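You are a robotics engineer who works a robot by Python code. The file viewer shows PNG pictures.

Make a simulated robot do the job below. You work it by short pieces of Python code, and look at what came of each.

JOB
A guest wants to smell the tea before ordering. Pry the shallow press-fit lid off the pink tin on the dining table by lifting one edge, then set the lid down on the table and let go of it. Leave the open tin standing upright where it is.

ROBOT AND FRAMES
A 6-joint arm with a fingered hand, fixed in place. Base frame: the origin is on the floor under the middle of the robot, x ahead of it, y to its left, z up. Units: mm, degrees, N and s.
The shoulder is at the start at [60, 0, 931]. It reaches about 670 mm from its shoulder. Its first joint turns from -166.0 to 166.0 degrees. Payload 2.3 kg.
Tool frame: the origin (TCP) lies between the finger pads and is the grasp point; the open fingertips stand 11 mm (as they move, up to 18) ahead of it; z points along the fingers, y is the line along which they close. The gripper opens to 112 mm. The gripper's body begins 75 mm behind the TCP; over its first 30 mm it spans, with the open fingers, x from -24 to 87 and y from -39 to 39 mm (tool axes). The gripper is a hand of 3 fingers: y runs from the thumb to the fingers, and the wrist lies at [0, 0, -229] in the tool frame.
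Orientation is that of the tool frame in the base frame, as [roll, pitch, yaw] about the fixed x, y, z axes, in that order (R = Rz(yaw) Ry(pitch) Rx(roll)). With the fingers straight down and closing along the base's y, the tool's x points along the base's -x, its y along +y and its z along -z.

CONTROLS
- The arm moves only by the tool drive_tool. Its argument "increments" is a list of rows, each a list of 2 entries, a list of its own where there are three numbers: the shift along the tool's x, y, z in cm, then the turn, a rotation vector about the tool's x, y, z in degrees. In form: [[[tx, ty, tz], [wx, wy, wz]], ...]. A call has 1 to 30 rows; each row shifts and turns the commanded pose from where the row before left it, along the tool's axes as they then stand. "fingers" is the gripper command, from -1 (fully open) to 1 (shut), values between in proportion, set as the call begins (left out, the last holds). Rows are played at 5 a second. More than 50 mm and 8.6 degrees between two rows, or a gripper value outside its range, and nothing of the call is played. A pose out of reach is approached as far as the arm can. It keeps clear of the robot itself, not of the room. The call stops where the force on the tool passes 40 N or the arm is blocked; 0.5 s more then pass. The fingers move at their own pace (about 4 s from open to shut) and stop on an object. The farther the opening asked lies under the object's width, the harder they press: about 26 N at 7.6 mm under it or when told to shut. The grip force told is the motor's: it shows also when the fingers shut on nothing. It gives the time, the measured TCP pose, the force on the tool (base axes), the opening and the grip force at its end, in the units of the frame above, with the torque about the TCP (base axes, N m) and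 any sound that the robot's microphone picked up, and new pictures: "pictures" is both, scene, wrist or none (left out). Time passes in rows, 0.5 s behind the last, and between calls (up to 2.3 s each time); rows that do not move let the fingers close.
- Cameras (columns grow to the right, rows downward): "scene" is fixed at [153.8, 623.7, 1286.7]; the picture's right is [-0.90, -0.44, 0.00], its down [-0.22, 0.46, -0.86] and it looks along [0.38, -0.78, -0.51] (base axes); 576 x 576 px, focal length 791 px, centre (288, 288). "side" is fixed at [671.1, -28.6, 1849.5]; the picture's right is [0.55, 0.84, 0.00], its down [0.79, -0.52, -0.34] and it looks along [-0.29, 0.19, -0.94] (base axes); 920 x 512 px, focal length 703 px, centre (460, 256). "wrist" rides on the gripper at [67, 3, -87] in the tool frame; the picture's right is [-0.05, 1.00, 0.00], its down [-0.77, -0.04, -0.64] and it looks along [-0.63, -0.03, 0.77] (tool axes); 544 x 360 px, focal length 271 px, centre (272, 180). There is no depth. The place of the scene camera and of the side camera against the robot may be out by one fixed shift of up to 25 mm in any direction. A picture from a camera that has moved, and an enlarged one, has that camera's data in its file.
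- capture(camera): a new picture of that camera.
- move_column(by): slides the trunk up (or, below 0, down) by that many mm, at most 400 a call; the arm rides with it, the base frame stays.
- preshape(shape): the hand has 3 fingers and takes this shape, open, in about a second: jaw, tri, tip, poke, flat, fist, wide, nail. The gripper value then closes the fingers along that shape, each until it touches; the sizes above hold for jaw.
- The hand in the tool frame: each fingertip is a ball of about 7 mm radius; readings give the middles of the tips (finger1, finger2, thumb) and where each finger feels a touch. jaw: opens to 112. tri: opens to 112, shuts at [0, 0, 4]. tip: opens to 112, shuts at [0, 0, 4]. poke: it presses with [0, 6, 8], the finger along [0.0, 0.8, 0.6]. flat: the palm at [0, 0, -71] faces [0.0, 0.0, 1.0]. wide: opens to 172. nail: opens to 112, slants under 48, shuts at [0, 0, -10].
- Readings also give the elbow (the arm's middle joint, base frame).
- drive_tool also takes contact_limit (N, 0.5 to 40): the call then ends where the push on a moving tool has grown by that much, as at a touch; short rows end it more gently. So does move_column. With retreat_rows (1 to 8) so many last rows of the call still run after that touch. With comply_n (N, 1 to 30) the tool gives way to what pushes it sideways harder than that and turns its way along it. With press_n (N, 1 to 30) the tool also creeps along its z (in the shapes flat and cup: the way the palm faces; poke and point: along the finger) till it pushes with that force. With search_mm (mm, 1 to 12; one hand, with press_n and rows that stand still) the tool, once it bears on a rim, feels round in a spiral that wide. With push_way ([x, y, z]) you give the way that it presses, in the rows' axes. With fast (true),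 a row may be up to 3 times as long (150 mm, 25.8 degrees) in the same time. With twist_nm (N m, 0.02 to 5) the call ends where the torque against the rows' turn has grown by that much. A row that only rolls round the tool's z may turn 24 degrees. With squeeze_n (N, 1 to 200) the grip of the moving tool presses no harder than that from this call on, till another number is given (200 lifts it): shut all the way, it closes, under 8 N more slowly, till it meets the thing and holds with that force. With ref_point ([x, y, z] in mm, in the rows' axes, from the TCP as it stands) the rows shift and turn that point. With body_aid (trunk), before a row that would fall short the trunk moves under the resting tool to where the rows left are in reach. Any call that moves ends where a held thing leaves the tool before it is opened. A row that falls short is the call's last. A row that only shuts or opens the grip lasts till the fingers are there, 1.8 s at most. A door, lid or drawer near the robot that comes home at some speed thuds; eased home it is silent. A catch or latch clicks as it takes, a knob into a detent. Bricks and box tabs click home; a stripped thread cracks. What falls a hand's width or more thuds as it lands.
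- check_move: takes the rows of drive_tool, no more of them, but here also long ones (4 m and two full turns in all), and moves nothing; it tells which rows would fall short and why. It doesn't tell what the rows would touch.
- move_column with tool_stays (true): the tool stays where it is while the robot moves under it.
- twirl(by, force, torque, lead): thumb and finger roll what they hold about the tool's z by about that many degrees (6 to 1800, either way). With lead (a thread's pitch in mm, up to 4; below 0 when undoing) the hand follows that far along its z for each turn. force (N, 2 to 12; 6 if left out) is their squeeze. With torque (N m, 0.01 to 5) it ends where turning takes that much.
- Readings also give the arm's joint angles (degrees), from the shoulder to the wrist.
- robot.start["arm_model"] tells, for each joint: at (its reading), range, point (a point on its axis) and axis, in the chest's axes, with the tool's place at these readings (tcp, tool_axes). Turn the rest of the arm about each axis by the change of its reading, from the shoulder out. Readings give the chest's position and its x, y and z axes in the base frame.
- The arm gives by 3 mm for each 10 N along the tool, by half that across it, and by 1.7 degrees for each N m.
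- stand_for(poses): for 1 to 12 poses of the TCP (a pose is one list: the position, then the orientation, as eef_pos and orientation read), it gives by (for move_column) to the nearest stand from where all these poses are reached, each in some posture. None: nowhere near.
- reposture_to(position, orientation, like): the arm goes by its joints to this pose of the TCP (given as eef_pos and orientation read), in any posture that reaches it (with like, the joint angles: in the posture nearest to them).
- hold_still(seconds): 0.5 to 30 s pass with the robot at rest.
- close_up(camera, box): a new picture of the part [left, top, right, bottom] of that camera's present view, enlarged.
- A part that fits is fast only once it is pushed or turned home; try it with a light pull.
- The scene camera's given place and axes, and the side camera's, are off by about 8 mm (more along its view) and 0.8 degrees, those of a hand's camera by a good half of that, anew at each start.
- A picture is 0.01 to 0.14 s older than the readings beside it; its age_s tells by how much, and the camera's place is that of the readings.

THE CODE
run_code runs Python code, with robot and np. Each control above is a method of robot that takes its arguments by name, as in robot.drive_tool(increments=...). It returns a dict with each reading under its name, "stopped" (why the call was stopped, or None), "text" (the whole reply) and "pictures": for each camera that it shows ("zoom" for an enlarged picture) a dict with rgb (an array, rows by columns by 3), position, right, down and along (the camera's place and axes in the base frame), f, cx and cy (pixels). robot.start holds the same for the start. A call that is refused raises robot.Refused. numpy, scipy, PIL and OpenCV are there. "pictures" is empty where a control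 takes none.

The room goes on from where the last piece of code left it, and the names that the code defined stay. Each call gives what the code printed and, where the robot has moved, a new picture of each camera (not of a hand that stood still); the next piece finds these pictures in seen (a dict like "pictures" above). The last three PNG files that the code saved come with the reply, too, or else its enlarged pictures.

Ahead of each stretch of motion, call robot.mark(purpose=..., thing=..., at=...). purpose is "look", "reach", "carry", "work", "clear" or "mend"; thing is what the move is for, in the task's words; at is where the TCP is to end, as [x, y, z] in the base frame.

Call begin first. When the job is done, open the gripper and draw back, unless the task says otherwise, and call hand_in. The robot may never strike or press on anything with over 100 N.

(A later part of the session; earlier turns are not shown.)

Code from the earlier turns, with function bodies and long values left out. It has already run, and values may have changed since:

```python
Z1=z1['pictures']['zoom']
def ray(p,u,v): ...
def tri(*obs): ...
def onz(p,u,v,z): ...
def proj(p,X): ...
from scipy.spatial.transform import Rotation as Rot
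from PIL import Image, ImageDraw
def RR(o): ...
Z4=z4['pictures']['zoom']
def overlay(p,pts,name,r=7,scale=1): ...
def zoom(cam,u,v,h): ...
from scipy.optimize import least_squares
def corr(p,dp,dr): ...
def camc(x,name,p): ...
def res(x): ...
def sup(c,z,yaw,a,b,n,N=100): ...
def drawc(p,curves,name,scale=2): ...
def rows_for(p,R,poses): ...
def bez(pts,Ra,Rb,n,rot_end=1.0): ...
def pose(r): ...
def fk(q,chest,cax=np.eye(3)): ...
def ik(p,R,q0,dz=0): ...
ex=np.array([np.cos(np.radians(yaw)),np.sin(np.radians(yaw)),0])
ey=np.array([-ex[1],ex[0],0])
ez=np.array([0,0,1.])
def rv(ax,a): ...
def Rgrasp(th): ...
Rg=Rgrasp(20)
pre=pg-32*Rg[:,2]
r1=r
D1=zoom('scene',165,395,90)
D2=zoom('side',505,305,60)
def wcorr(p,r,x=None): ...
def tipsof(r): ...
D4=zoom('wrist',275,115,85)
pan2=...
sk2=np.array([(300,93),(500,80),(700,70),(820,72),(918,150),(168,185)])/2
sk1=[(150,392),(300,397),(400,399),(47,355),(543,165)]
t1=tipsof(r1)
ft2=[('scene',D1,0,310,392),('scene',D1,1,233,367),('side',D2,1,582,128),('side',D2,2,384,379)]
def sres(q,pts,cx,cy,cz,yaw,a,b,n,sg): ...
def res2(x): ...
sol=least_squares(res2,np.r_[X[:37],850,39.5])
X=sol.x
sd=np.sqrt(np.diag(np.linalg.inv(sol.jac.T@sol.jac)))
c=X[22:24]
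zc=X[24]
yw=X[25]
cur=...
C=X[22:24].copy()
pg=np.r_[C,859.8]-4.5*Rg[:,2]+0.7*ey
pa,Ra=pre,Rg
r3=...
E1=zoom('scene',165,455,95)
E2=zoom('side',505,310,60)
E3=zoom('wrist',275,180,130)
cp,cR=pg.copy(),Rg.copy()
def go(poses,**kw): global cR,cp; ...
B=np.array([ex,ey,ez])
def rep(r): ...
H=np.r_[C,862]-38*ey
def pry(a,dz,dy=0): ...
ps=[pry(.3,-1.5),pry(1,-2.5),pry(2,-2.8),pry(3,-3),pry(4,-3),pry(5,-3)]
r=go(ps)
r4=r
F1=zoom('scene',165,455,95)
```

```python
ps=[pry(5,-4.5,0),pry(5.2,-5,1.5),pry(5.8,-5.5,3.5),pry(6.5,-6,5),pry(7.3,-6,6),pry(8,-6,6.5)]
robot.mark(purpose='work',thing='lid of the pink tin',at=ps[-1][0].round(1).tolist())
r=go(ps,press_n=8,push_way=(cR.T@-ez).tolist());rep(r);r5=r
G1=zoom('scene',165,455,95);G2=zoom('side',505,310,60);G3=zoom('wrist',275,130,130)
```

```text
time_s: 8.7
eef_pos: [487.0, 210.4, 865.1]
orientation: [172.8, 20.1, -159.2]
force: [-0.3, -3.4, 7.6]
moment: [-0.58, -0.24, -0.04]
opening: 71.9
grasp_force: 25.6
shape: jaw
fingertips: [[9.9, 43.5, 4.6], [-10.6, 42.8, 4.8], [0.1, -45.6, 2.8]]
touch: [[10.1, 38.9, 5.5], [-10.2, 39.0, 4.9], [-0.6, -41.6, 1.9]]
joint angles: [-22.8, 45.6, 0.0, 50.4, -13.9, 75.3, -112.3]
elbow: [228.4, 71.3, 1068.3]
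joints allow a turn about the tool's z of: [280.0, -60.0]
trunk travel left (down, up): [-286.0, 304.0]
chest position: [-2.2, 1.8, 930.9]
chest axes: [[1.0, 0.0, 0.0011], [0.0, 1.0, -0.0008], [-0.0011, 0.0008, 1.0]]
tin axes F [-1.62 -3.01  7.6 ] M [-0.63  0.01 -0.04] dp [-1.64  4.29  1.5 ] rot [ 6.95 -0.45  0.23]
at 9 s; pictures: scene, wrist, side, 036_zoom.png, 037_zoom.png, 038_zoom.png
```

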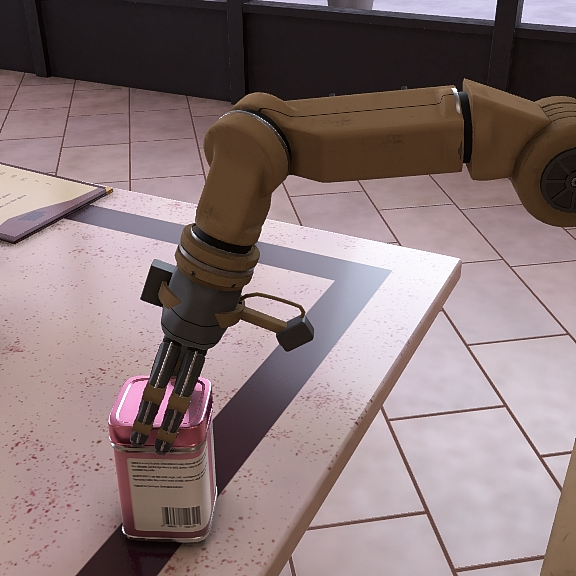

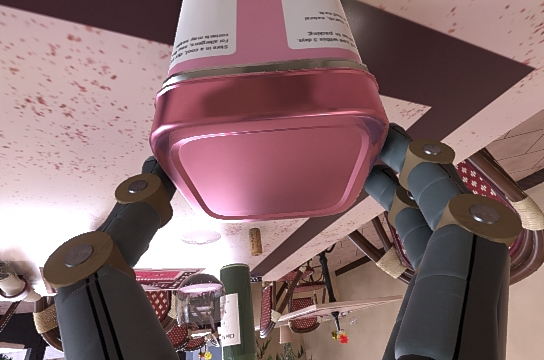

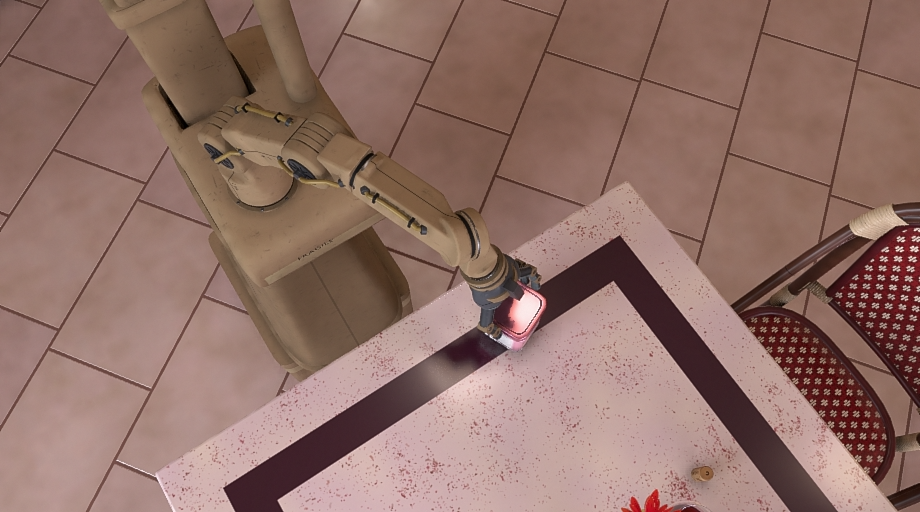

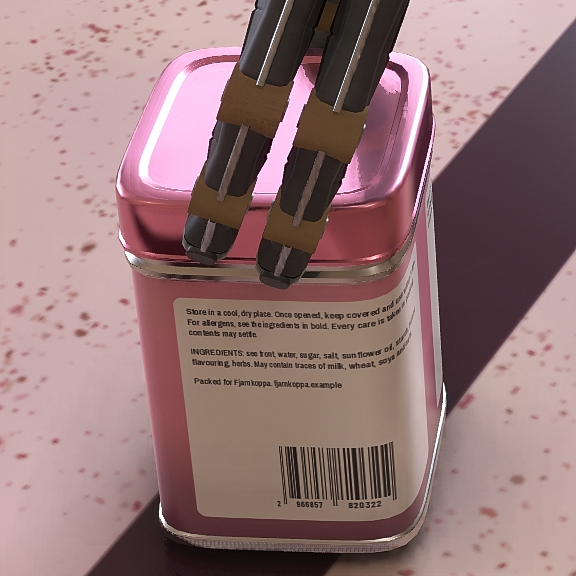

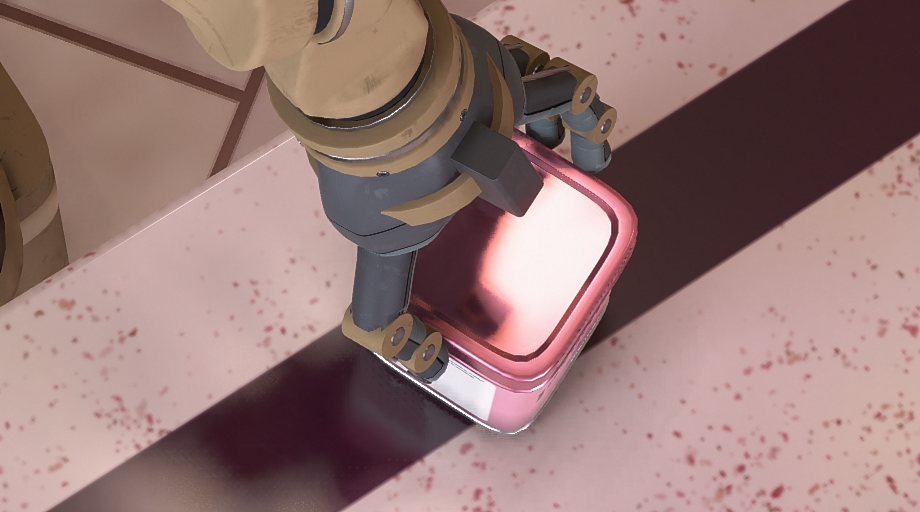

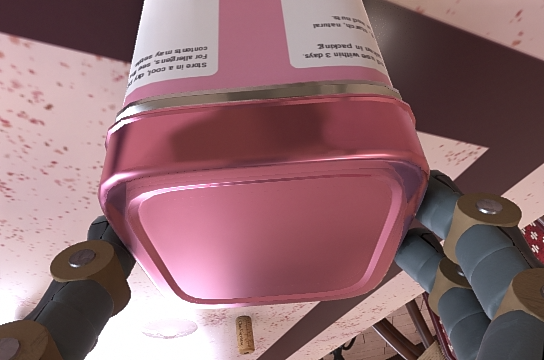

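```python
import cv2
from scipy.optimize import brentq
ZT=751.5
def hit(q,u,v,a=37.3,n=5.2,T=None):
    o,d=ray(q,u,v)
    def f(t):
        w=B@(o+t*d-np.r_[C,0]);return (abs(w[0]/a)**n+abs(w[1]/a)**n)-1
    ts=np.arange(20,1300,1.);vals=np.array([f(t) for t in ts]);k=np.where(vals<0)[0]
    if len(k)==0:return None
    return o+d*brentq(f,ts[k[0]-1],ts[k[0]])
def gray(p):return cv2.cvtColor(np.asarray(p['rgb']).astype('uint8'),cv2.COLOR_RGB2GRAY)
m=np.zeros((576,576),'uint8');m[295:505,175:430]=255
f0=cv2.goodFeaturesToTrack(gray(Z1),150,0.03,8,mask=m)
qs=camc(X,'scene',Z1)
W0=np.array([hit(qs,*u[0]) for u in f0])
def TT(y,Pn):
    O=np.r_[C,ZT];return (Pn-O)@Rot.from_rotvec(np.radians(B.T@y[3:])).as_matrix().T+O+B.T@y[:3]
def tinpose(p,sidep=None,sidepts=None):
    sift=cv2.SIFT_create();k0,d0=sift.detectAndCompute(gray(Z1),m);k1,d1=sift.detectAndCompute(gray(p),None)
    ms=[a for a,b in cv2.BFMatcher().knnMatch(d0,d1,k=2) if a.distance<.75*b.distance]
    a=np.array([k0[i.queryIdx].pt for i in ms]);b=np.array([k1[i.trainIdx].pt for i in ms])
    Hh,inl=cv2.findHomography(a,b,cv2.RANSAC,2.5);inl=inl.ravel()>0;a=a[inl];b=b[inl]
    Wp=np.array([hit(qs,*u) for u in a]);q=camc(X,'scene',p);base=sup(C,ZT,yw,37.5,37.5,5.2)
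    def f(y):return np.r_[(proj(q,TT(y,Wp))-b).ravel(),(TT(y,base)[:,2].min()-ZT)*3]
    so=least_squares(f,np.array([0,0,0,.5,0,0.]),loss='soft_l1');return so.x,len(a),np.sqrt(np.mean(so.fun**2))
for p in(E1,F1,G1):print(tinpose(p))
y=tinpose(G1)[0]
cur=[TT(y,k) for k in [sup(C,zc,yw,X[26],X[27],X[28]),sup(C,X[37],yw,X[38],X[38],X[28]),sup(C,ZT,yw,38,38,X[28])]]
drawc(wcorr(G3,r5),cur,'c.png');drawc(camc(X,'side',G2),cur,'b.png');drawc(camc(X,'scene',G1),cur,'a.png')
```

```text
(array([0.27, 1.32, 0.08, 0.07, 0.02, 0.64]), 167, np.float64(0.2228710786279332))
(array([-0.04,  4.93,  1.95,  3.08, -0.03,  1.01]), 140, np.float64(0.2091667476470228))
(array([-1.34, 11.96,  2.68,  4.17,  0.08,  0.81]), 139, np.float64(0.20799483447547323))
at 9 s; pictures: c.png, b.png, a.png
```

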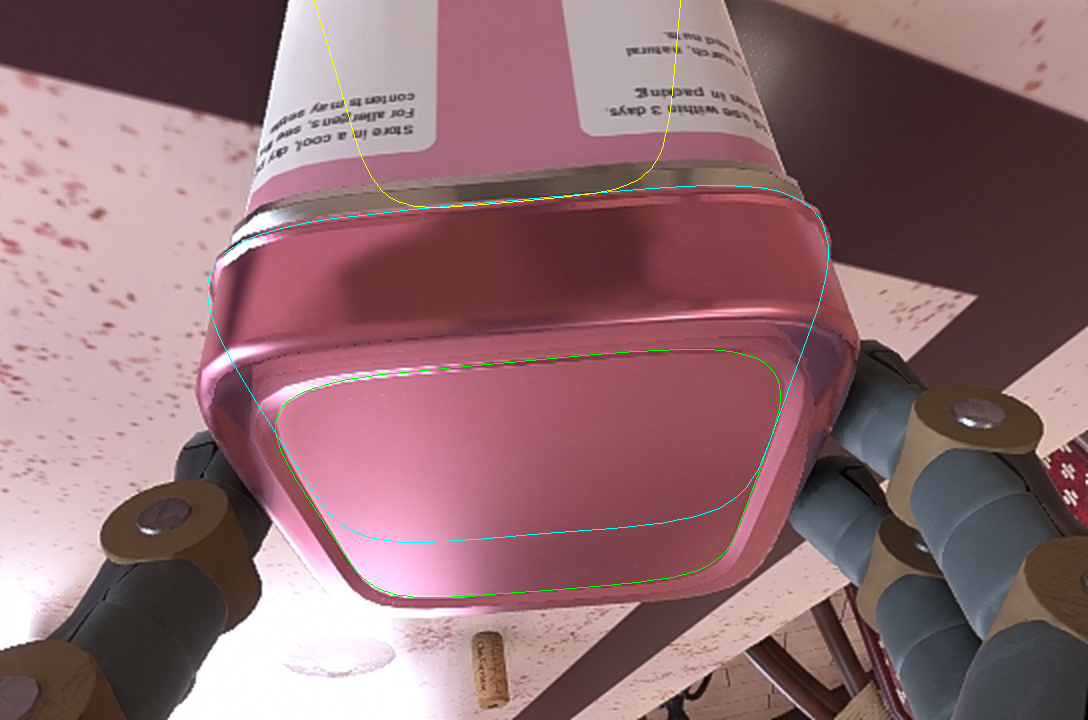

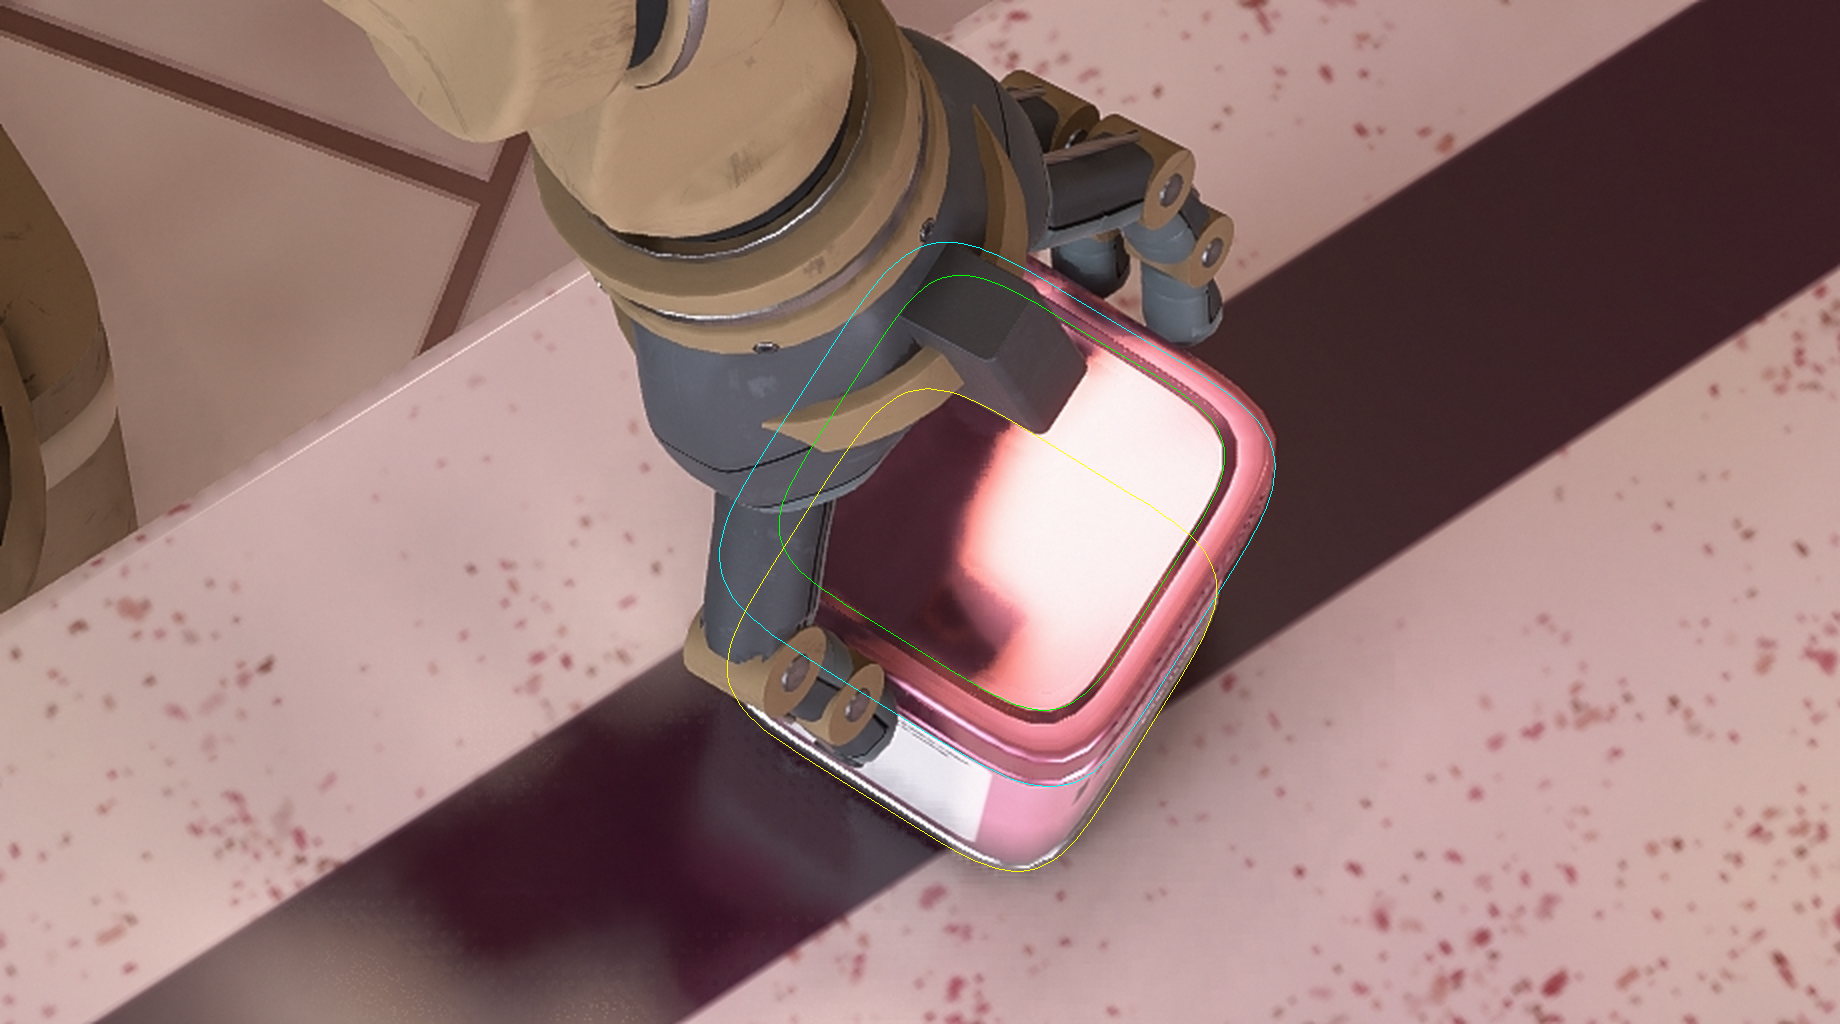

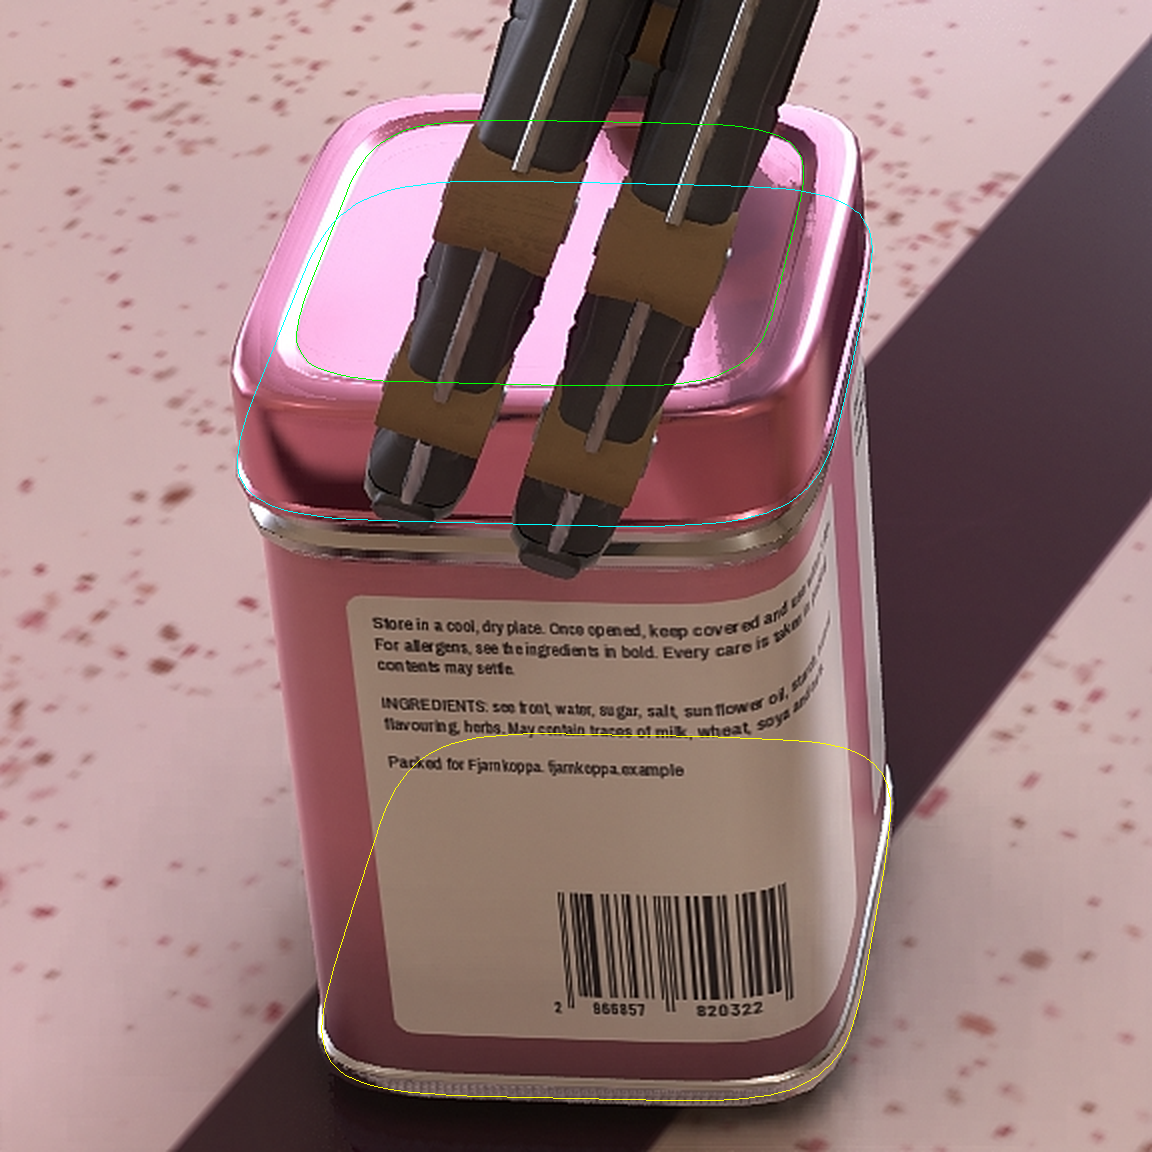

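```python
def rel(steps,**kw):
    # steps: cumulative (dx,dy,dz,da) in the tin's axes, turning about the TCP
    p,R=cp.copy(),cR.copy()
    return go([(p+B.T@np.array(s_[:3],float),rv(ex,s_[3])@R) for s_ in steps],**kw)
def look(r):
    a=zoom('scene',165,455,95);b=zoom('side',505,310,60);c_=zoom('wrist',275,130,130)
    try:print('tin',tinpose(a))
    except Exception as e:print(e)
    return a,b,c_
cp=np.array(r5['eef_pos'])+[0,0,-2.3]
robot.mark(purpose='work',thing='lid of the pink tin',at=(np.array(r5['eef_pos'])+4*ey-2*ez).round(1).tolist())
r=rel([(0,0,-1.5,0),(.5,0,-3,0),(.8,1,-3.6,0),(1,2.2,-4.1,0),(1,3.4,-4.5,0),(1,4.5,-4.9,0)]);rep(r);r6=r
H1,H2,H3=look(r)
```

```text
time_s: 10.2
eef_pos: [486.2, 214.4, 860.5]
orientation: [172.8, 20.2, -159.4]
force: [0.6, -0.6, 12.1]
moment: [-0.6, -0.28, -0.01]
opening: 71.9
grasp_force: 26.1
shape: jaw
fingertips: [[9.9, 43.5, 4.6], [-10.6, 42.8, 4.8], [-0.2, -48.1, 2.9]]
touch: [[10.6, 39.3, 4.8], [-9.8, 39.3, 4.0], [0.0, -42.1, 4.4]]
joint angles: [-23.5, 45.7, 0.0, 51.4, -13.6, 73.8, -111.1]
elbow: [229.4, 72.0, 1069.2]
joints allow a turn about the tool's z of: [280.0, -60.0]
trunk travel left (down, up): [-286.0, 304.0]
chest position: [-2.7, 2.0, 931.0]
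chest axes: [[1.0, 0.0, 0.0016], [0.0, 1.0, -0.0009], [-0.0016, 0.0009, 1.0]]
tin axes F [ 0.32 -0.79 12.1 ] M [-0.66 -0.02 -0.01] dp [-0.8   8.29 -3.1 ] rot [ 6.94 -0.56  0.03]
tin (array([-1.12, 12.05,  1.18,  1.84,  0.01,  0.4 ]), 151, np.float64(0.2180524570332718))
at 10 s; pictures: scene, wrist, side, 041_zoom.png, 042_zoom.png, 043_zoom.png
```

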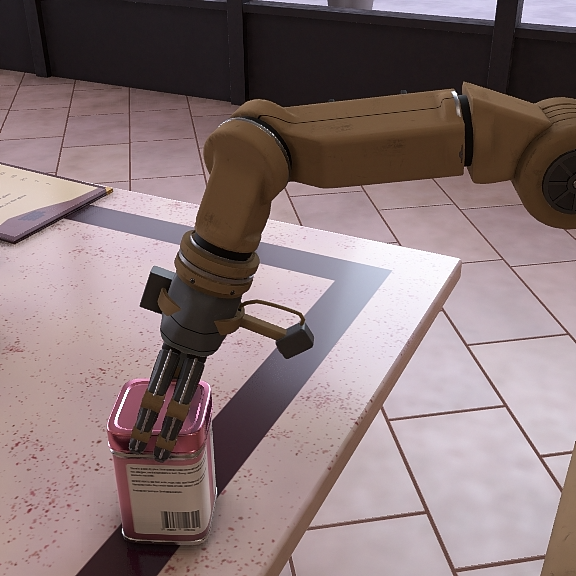

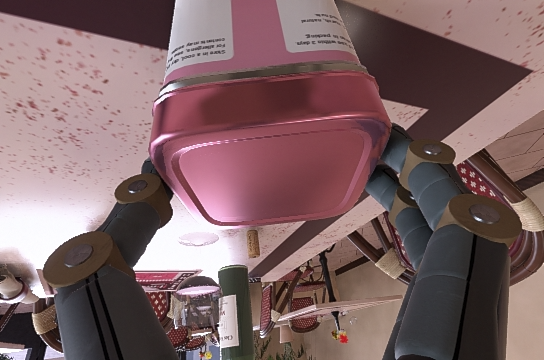

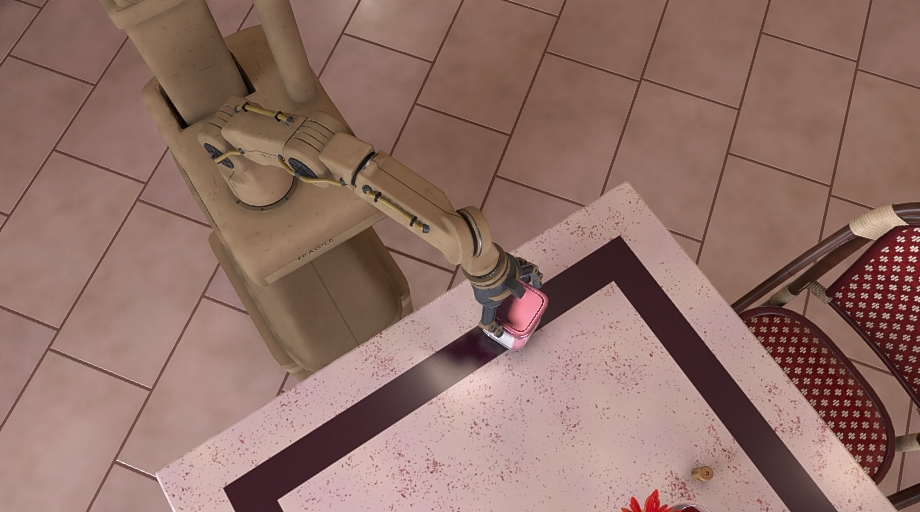

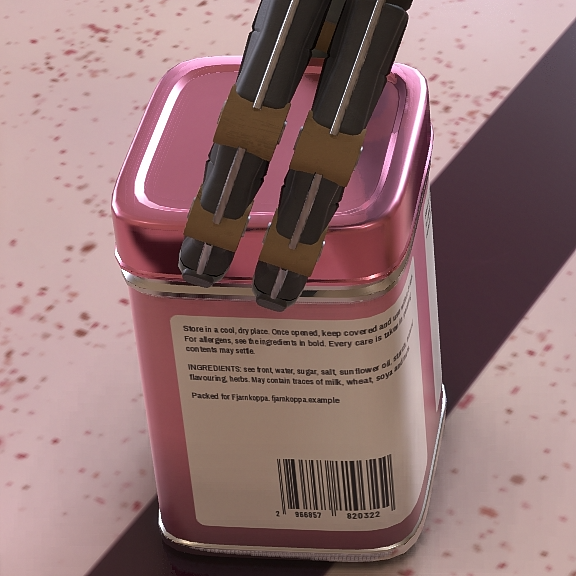

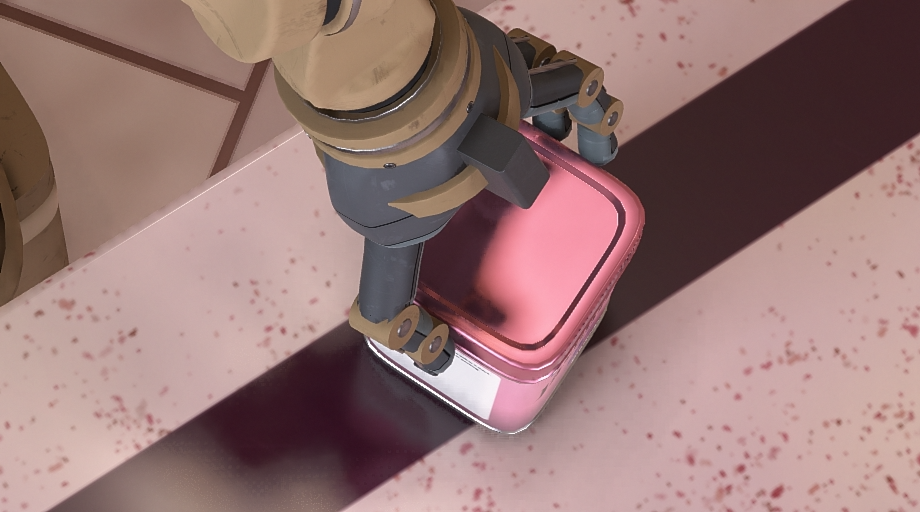

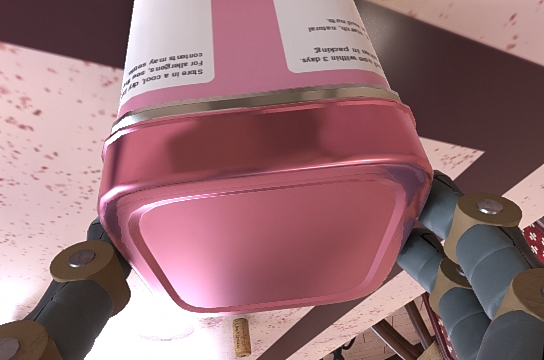

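```python
J1=robot.close_up(camera='scene',box=[100,370,220,490])['pictures']['zoom']
J2=zoom('wrist',265,130,85)
y6=tinpose(H1)[0]
def unwrap(p,q,y,a0,a1,a=38.3):
    th=np.radians(np.linspace(a0,a1,1200));rr=a/(abs(np.cos(th))**5.2+abs(np.sin(th))**5.2)**(1/5.2)
    zs=np.linspace(868,830,380)
    Pn=np.r_[C,0]+(rr*np.cos(th))[None,:,None]*ex+(rr*np.sin(th))[None,:,None]*ey+zs[:,None,None]*ez
    uv=proj(q,TT(y,Pn.reshape(-1,3))).reshape(380,1200,2).astype('float32')
    return cv2.remap(np.asarray(p['rgb']).astype('uint8'),uv[...,0],uv[...,1],cv2.INTER_CUBIC)
Image.fromarray(np.vstack([unwrap(Z4,camc(X,'scene',Z4),np.zeros(6),40,150),unwrap(J1,camc(X,'scene',J1),y6,40,150)])).save('a.png')
Image.fromarray(np.asarray(J2['rgb']).astype('uint8')).resize((1088,720),Image.LANCZOS).save('b.png')
J3=zoom('side',495,332,20)
Image.fromarray(np.asarray(J3['rgb']).astype('uint8')).save('c.png')
def intin(y,Pn):
    O=np.r_[C,ZT];return ((Pn-O-B.T@y[:3])@Rot.from_rotvec(np.radians(B.T@y[3:])).as_matrix())@B.T+[0,0,ZT]
for rr_,pp in((r3,E1),(r4,F1),(r5,G1),(r6,H1)):
    yy=tinpose(pp)[0];p_,R_=pose(rr_);print(intin(yy,tipsof(rr_)).ravel(),intin(yy,p_+np.array(rr_['touch'])@R_.T).ravel())
```

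```text
[ -8.88  44.68 855.31   9.45  43.85 862.24  -2.31 -44.9  860.23] [ -9.42  40.08 854.3    9.23  39.45 862.1   -1.69 -41.7  861.28]
[ -9.41  44.27 855.67   9.77  44.48 862.36  -1.62 -44.82 858.72] [ -9.59  39.68 855.33   9.96  39.98 862.16  -1.02 -41.56 860.47]
[ -9.94  45.44 856.82   9.34  44.18 863.72  -2.49 -43.9  857.88] [ -9.87  40.88 855.7    8.95  40.4  863.32  -2.09 -39.96 859.15]
[ -9.31  44.86 855.35   9.96  43.4  862.21  -1.24 -46.91 852.59] [ -9.93  40.72 854.56   8.91  39.88 862.38  -0.85 -40.81 851.64]
at 10 s; pictures: a.png, b.png, c.png
```

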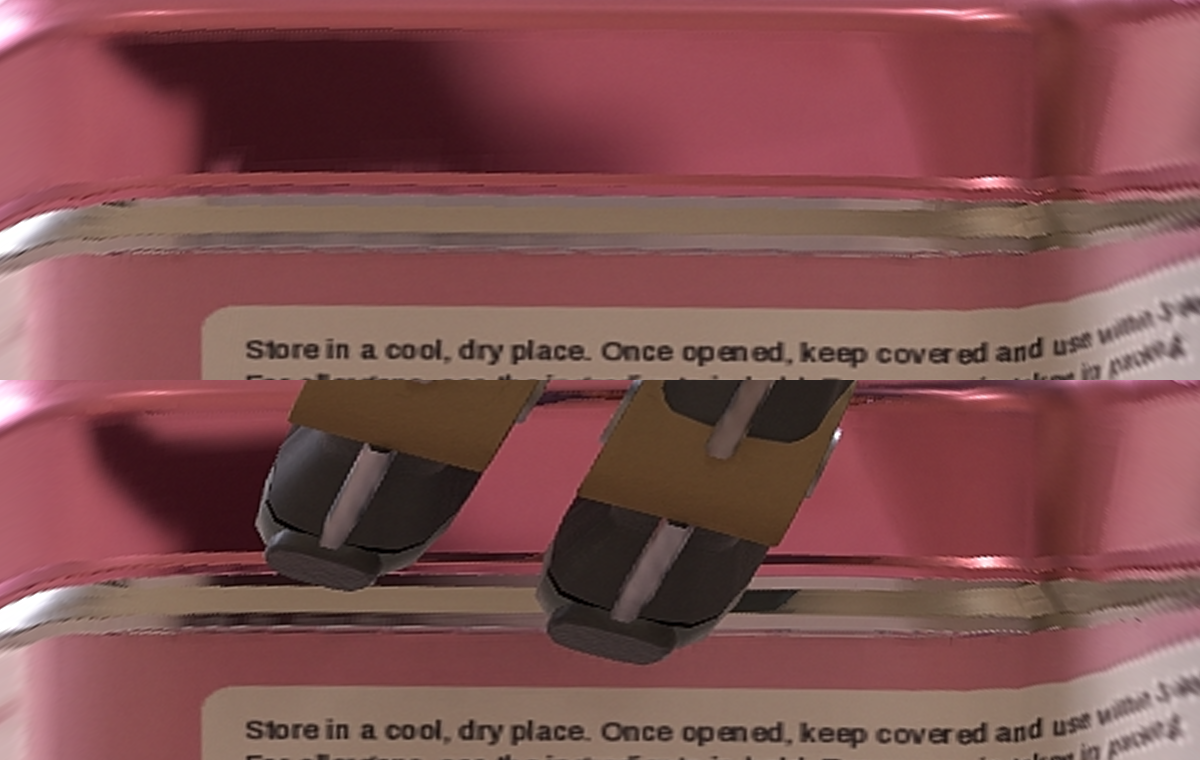

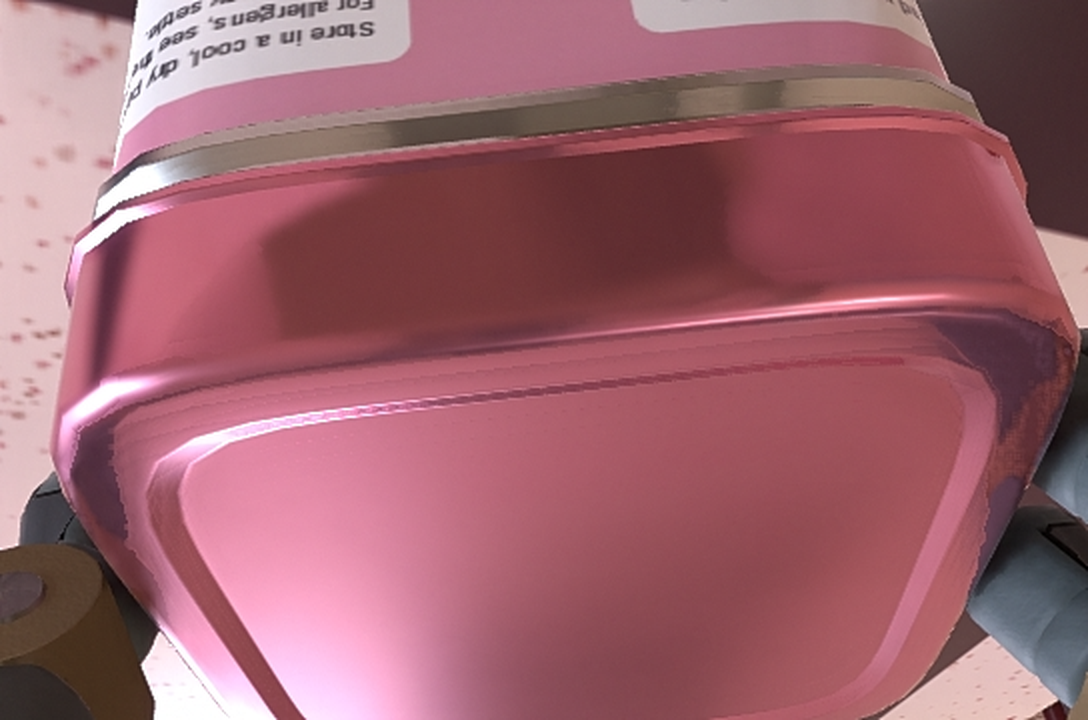

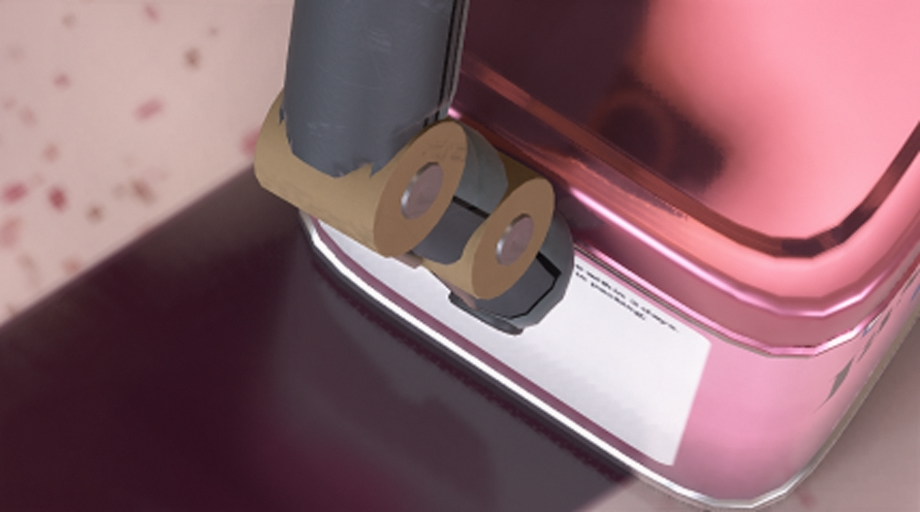

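```python
robot.mark(purpose='work',thing='lid of the pink tin',at=(np.array(r6['eef_pos'])+6*ez).round(1).tolist())
r=rel([(0,0,1.2,.7),(0,0,2.4,1.4),(0,0,3.6,1.6),(0,0,4.8,1.6),(0,0,6,1.6),(0,0,7.2,1.6),(0,0,8.4,1.6),(0,0,9.6,1.6),(0,0,9.6,1.6),(0,0,9.6,1.6)]);rep(r);r7=r
K1,K2,K3=look(r)
```

```text
time_s: 12.3
eef_pos: [487.4, 216.3, 863.2]
orientation: [169.7, 19.6, -160.2]
force: [1.1, 0.0, -2.2]
mean force: [0.79, -0.25, -2.05]
moment: [-0.02, 0.01, 0.01]
opening: 72.3
grasp_force: 26.7
shape: jaw
fingertips: [[9.9, 43.5, 4.6], [-10.6, 42.8, 4.8], [0.7, -45.4, 3.0]]
touch: [[10.0, 38.9, 5.5], [-10.0, 40.2, 3.9], [0.6, -42.4, 4.0]]
joint angles: [-22.1, 46.4, 0.0, 49.0, -11.1, 76.5, -113.6]
elbow: [232.1, 68.9, 1068.1]
joints allow a turn about the tool's z of: [280.0, -50.0]
trunk travel left (down, up): [-286.0, 304.0]
chest position: [-0.2, 1.7, 930.9]
chest axes: [[1.0, 0.0001, -0.0002], [-0.0001, 1.0, -0.0018], [0.0002, 0.0018, 1.0]]
tin axes F [ 1.01 -0.43 -2.2 ] M [-0.01  0.02  0.01] dp [ 1.05  9.56 -0.4 ] rot [ 9.89 -0.1   0.25]
tin (array([ 1.78, 21.53,  3.95,  5.89, -0.4 ,  0.7 ]), 121, np.float64(0.24442127140487083))
at 12 s; pictures: scene, wrist, side, 049_zoom.png, 050_zoom.png, 051_zoom.png
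```

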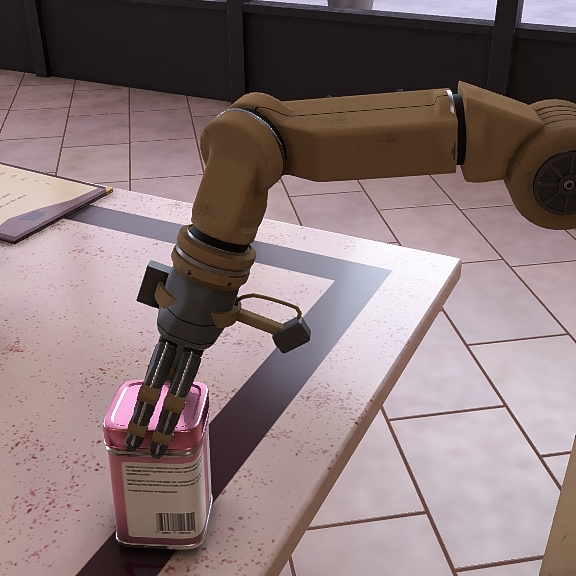

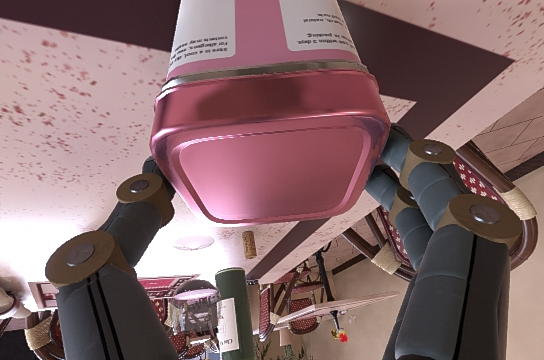

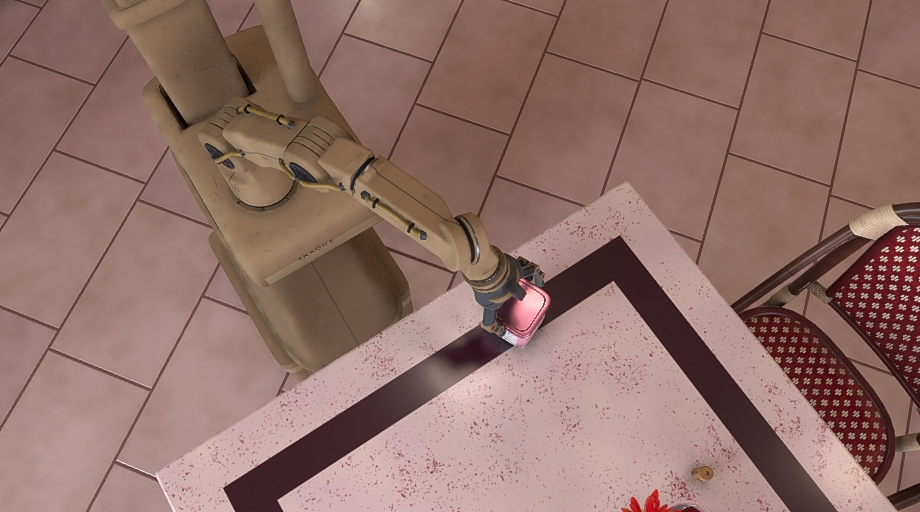

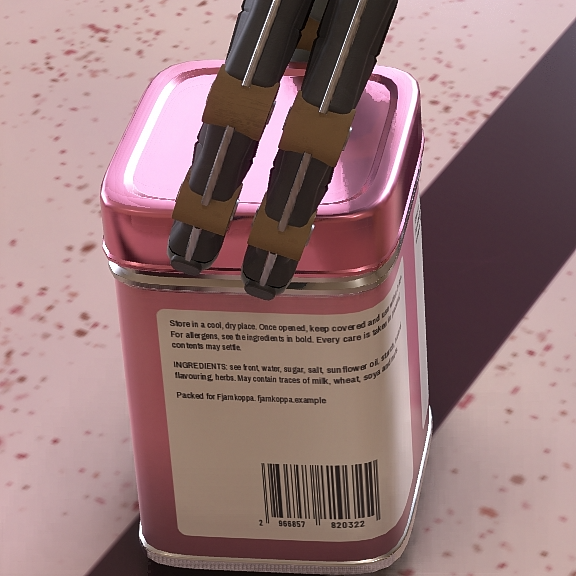

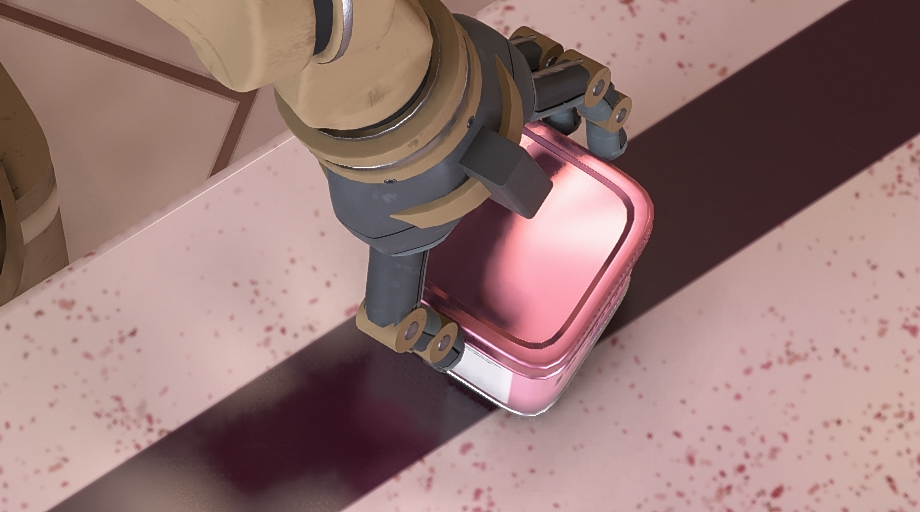

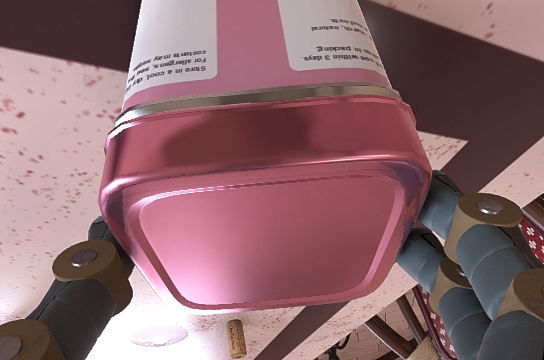

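```python
print(robot.capture(camera='wrist')['text'])
L1=zoom('wrist',420,170,55);L2=zoom('wrist',140,200,55);L3=zoom('scene',150,440,48)
p7,R7=pose(r7)
def ontoolx(p,u,v,xx):
    o,d=ray(wcorr(p,r7),u,v);o=R7.T@(o-p7);d=R7.T@d;return o+d*(xx-o[0])/d[0]
w=seen['wrist']
for xx in(16,18,20):print('f1',ontoolx(w,434,148,xx),ontoolx(w,479,214,xx+1))
for xx in(7,9,11):print('th',ontoolx(w,141,186,xx),ontoolx(w,83,254,xx+1))
```

```text
taken
f1 [ 16.    52.12 -14.31] [ 17.    48.9  -43.87]
f1 [ 18.    50.16 -17.25] [ 19.    47.04 -45.66]
f1 [ 20.    48.2  -20.19] [ 21.    45.17 -47.45]
th [  7.   -45.75 -16.99] [  8.   -50.12 -45.36]
th [  9.   -44.09 -19.39] [ 10.   -48.28 -46.82]
th [ 11.   -42.44 -21.79] [ 12.   -46.45 -48.29]
at 12 s; pictures: 054_zoom.png, 055_zoom.png, 056_zoom.png
```

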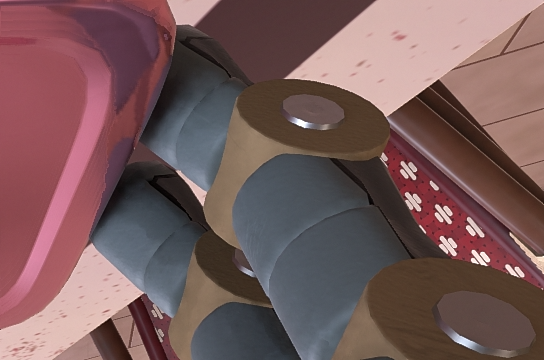

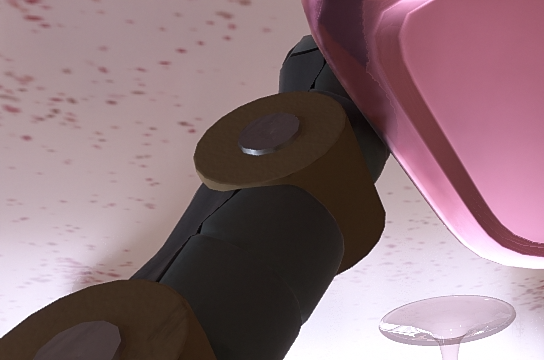

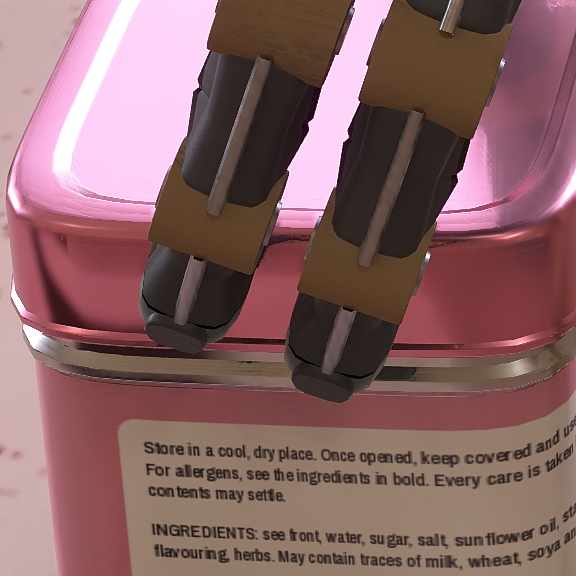

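```python
def pin(r,pw,uw,ps,us):
    p_,R_=pose(r);qw=wcorr(pw,r);q2=camc(X,'side',ps)
    def f(y):
        A=p_+R_@np.array([y[0],y[1],y[2]]);Bb=p_+R_@np.array([-y[0],y[1],y[2]])
        return np.r_[(proj(qw,A)-uw)/qw['f']*((A-qw['position'])@qw['along']),(proj(q2,Bb)-us)/q2['f']*((Bb-q2['position'])@q2['along'])]
    so=least_squares(f,[10,0,-20.]);return so.x,so.fun
print('thumb distal',pin(r7,L2,(268,133),K2,(444,345)))
print('thumb prox',pin(r7,w,(83,254),K2,(412,334)))
print('f distal',pin(r7,L1,(313,110),K2,(622,112)))
print('f prox',pin(r7,L1,(487,316),K2,(598,88)))
print('r3 thumb distal',pin(r3,E3,(85,187),E2,(431,356)))
print('r3 f distal',pin(r3,E3,(494,138),E2,(608,137)))
M1=zoom('side',498,325,20);M2=zoom('side',530,275,20)
overlay(camc(X,'side',M1),tipsof(r7),'a.png');overlay(wcorr(L1,r7),tipsof(r7),'b.png',scale=2);overlay(wcorr(L2,r7),tipsof(r7),'c.png',scale=2)
```

```text
thumb distal (array([  8.84, -45.95, -17.73]), array([-0.38, -0.79, -0.5 , -0.73]))
thumb prox (array([  9.25, -50.39, -45.  ]), array([-0.7 , -1.05, -0.57, -1.13]))
f distal (array([ 16.06,  52.43, -13.34]), array([ 0.37, -0.8 , -0.93, -0.09]))
f prox (array([ 18.47,  49.83, -44.12]), array([ 0.21, -0.31, -0.39,  0.02]))
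r3 thumb distal (array([  8.62, -46.46, -15.04]), array([-0.1 , -0.25, -0.16, -0.21]))
r3 f distal (array([ 16.88,  50.81, -12.72]), array([ 0.54, -0.61, -0.89,  0.14]))
at 12 s; pictures: a.png, b.png, c.png
```

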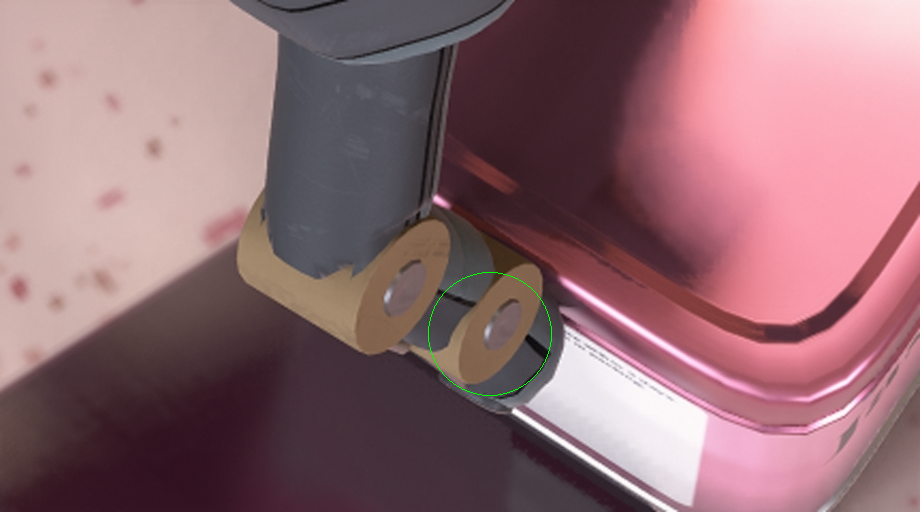

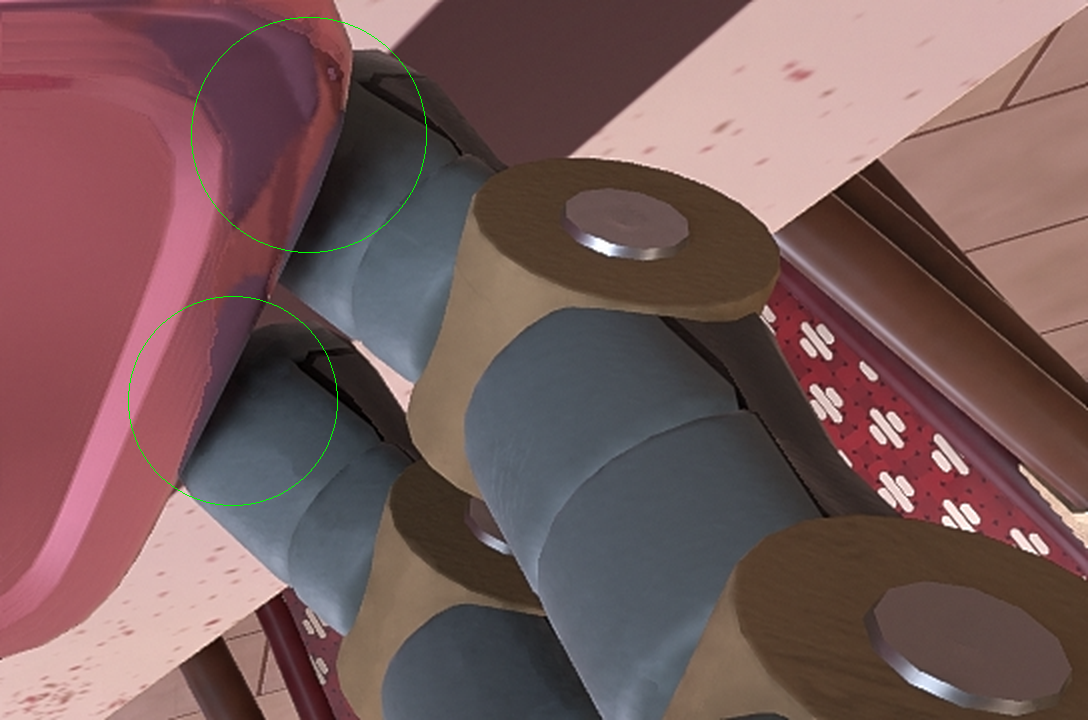

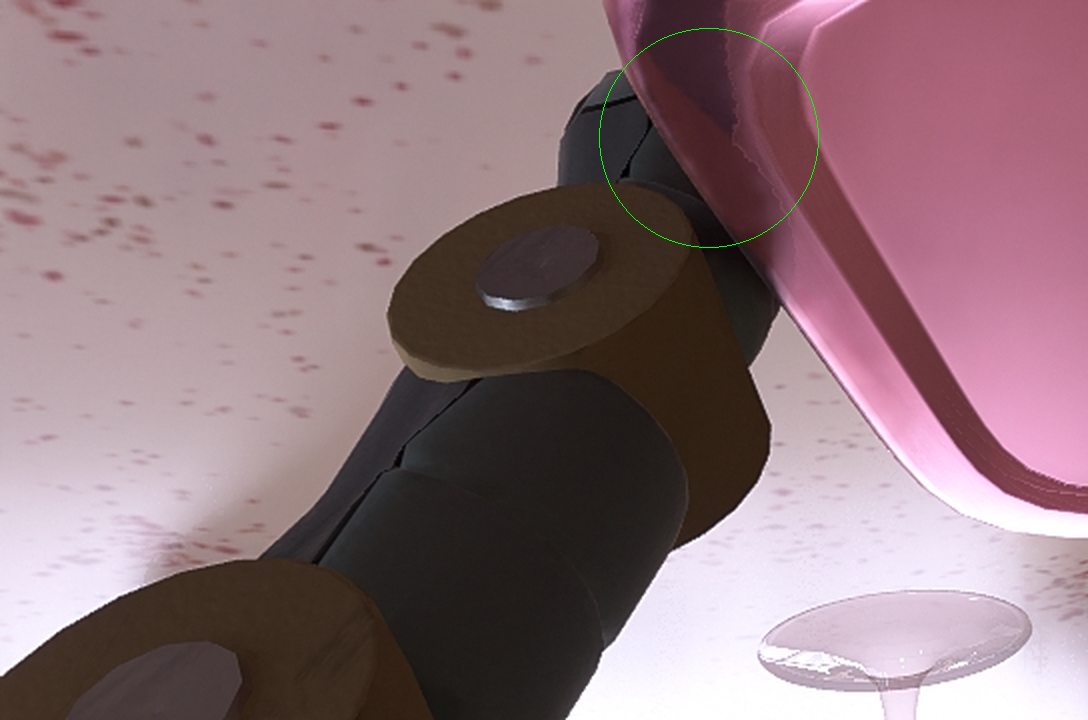

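```python
cp,cR=pose(r7)
robot.mark(purpose='mend',thing='pink tin',at=(cp-1.3*ex-7*ey-3.4*ez).round(1).tolist())
r=rel([(-.2,-1,1,-1.3),(-.6,-3,1,-3.2),(-1,-5.5,0,-5),(-1.3,-7,-1.5,-5.9),(-1.3,-7,-2.8,-5.9),(-1.3,-7,-3.9,-5.9)]);rep(r);r8=r
N1=zoom('scene',165,455,95);y8=tinpose(N1);print(y8)
if abs(y8[0][3])<2 and r['force'][2]>-1.2:
    r=rel([(0,0,0,0)],fingers=1-2*92/112);rep(r);r9=r
N1,N2,N3=look(r)
```

```text
time_s: 13.9
eef_pos: [489.9, 208.8, 862.1]
orientation: [175.7, 19.9, -158.3]
force: [-0.3, -0.5, -3.4]
moment: [-0.01, 0.01, 0.02]
opening: 72.3
grasp_force: 26.3
shape: jaw
fingertips: [[9.9, 43.5, 4.6], [-10.0, 43.7, 5.0], [0.7, -45.4, 3.0]]
touch: [[10.1, 39.4, 5.1], [-9.2, 40.4, 4.5], [-0.5, -41.8, 2.5]]
joint angles: [-24.1, 45.7, 0.0, 50.4, -17.2, 75.1, -110.5]
elbow: [230.0, 75.4, 1068.8]
joints allow a turn about the tool's z of: [280.0, -60.0]
trunk travel left (down, up): [-286.0, 304.0]
chest position: [-0.1, 1.7, 930.9]
chest axes: [[1.0, 0.0, -0.0002], [0.0, 1.0, -0.0019], [0.0002, 0.0019, 1.0]]
tin axes F [-0.47 -0.34 -3.4 ] M [-0.01  0.01  0.02] dp [ 0.39  1.68 -1.5 ] rot [ 4.23 -0.16  0.13]
(array([ 0.75,  3.46,  0.58,  0.44, -0.37,  0.56]), 153, np.float64(0.23306237276102812))
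tin (array([ 0.77,  3.43,  0.58,  0.42, -0.38,  0.56]), 149, np.float64(0.20972771029008955))
at 14 s; pictures: scene, wrist, side, 061_zoom.png, 062_zoom.png, 063_zoom.png
```

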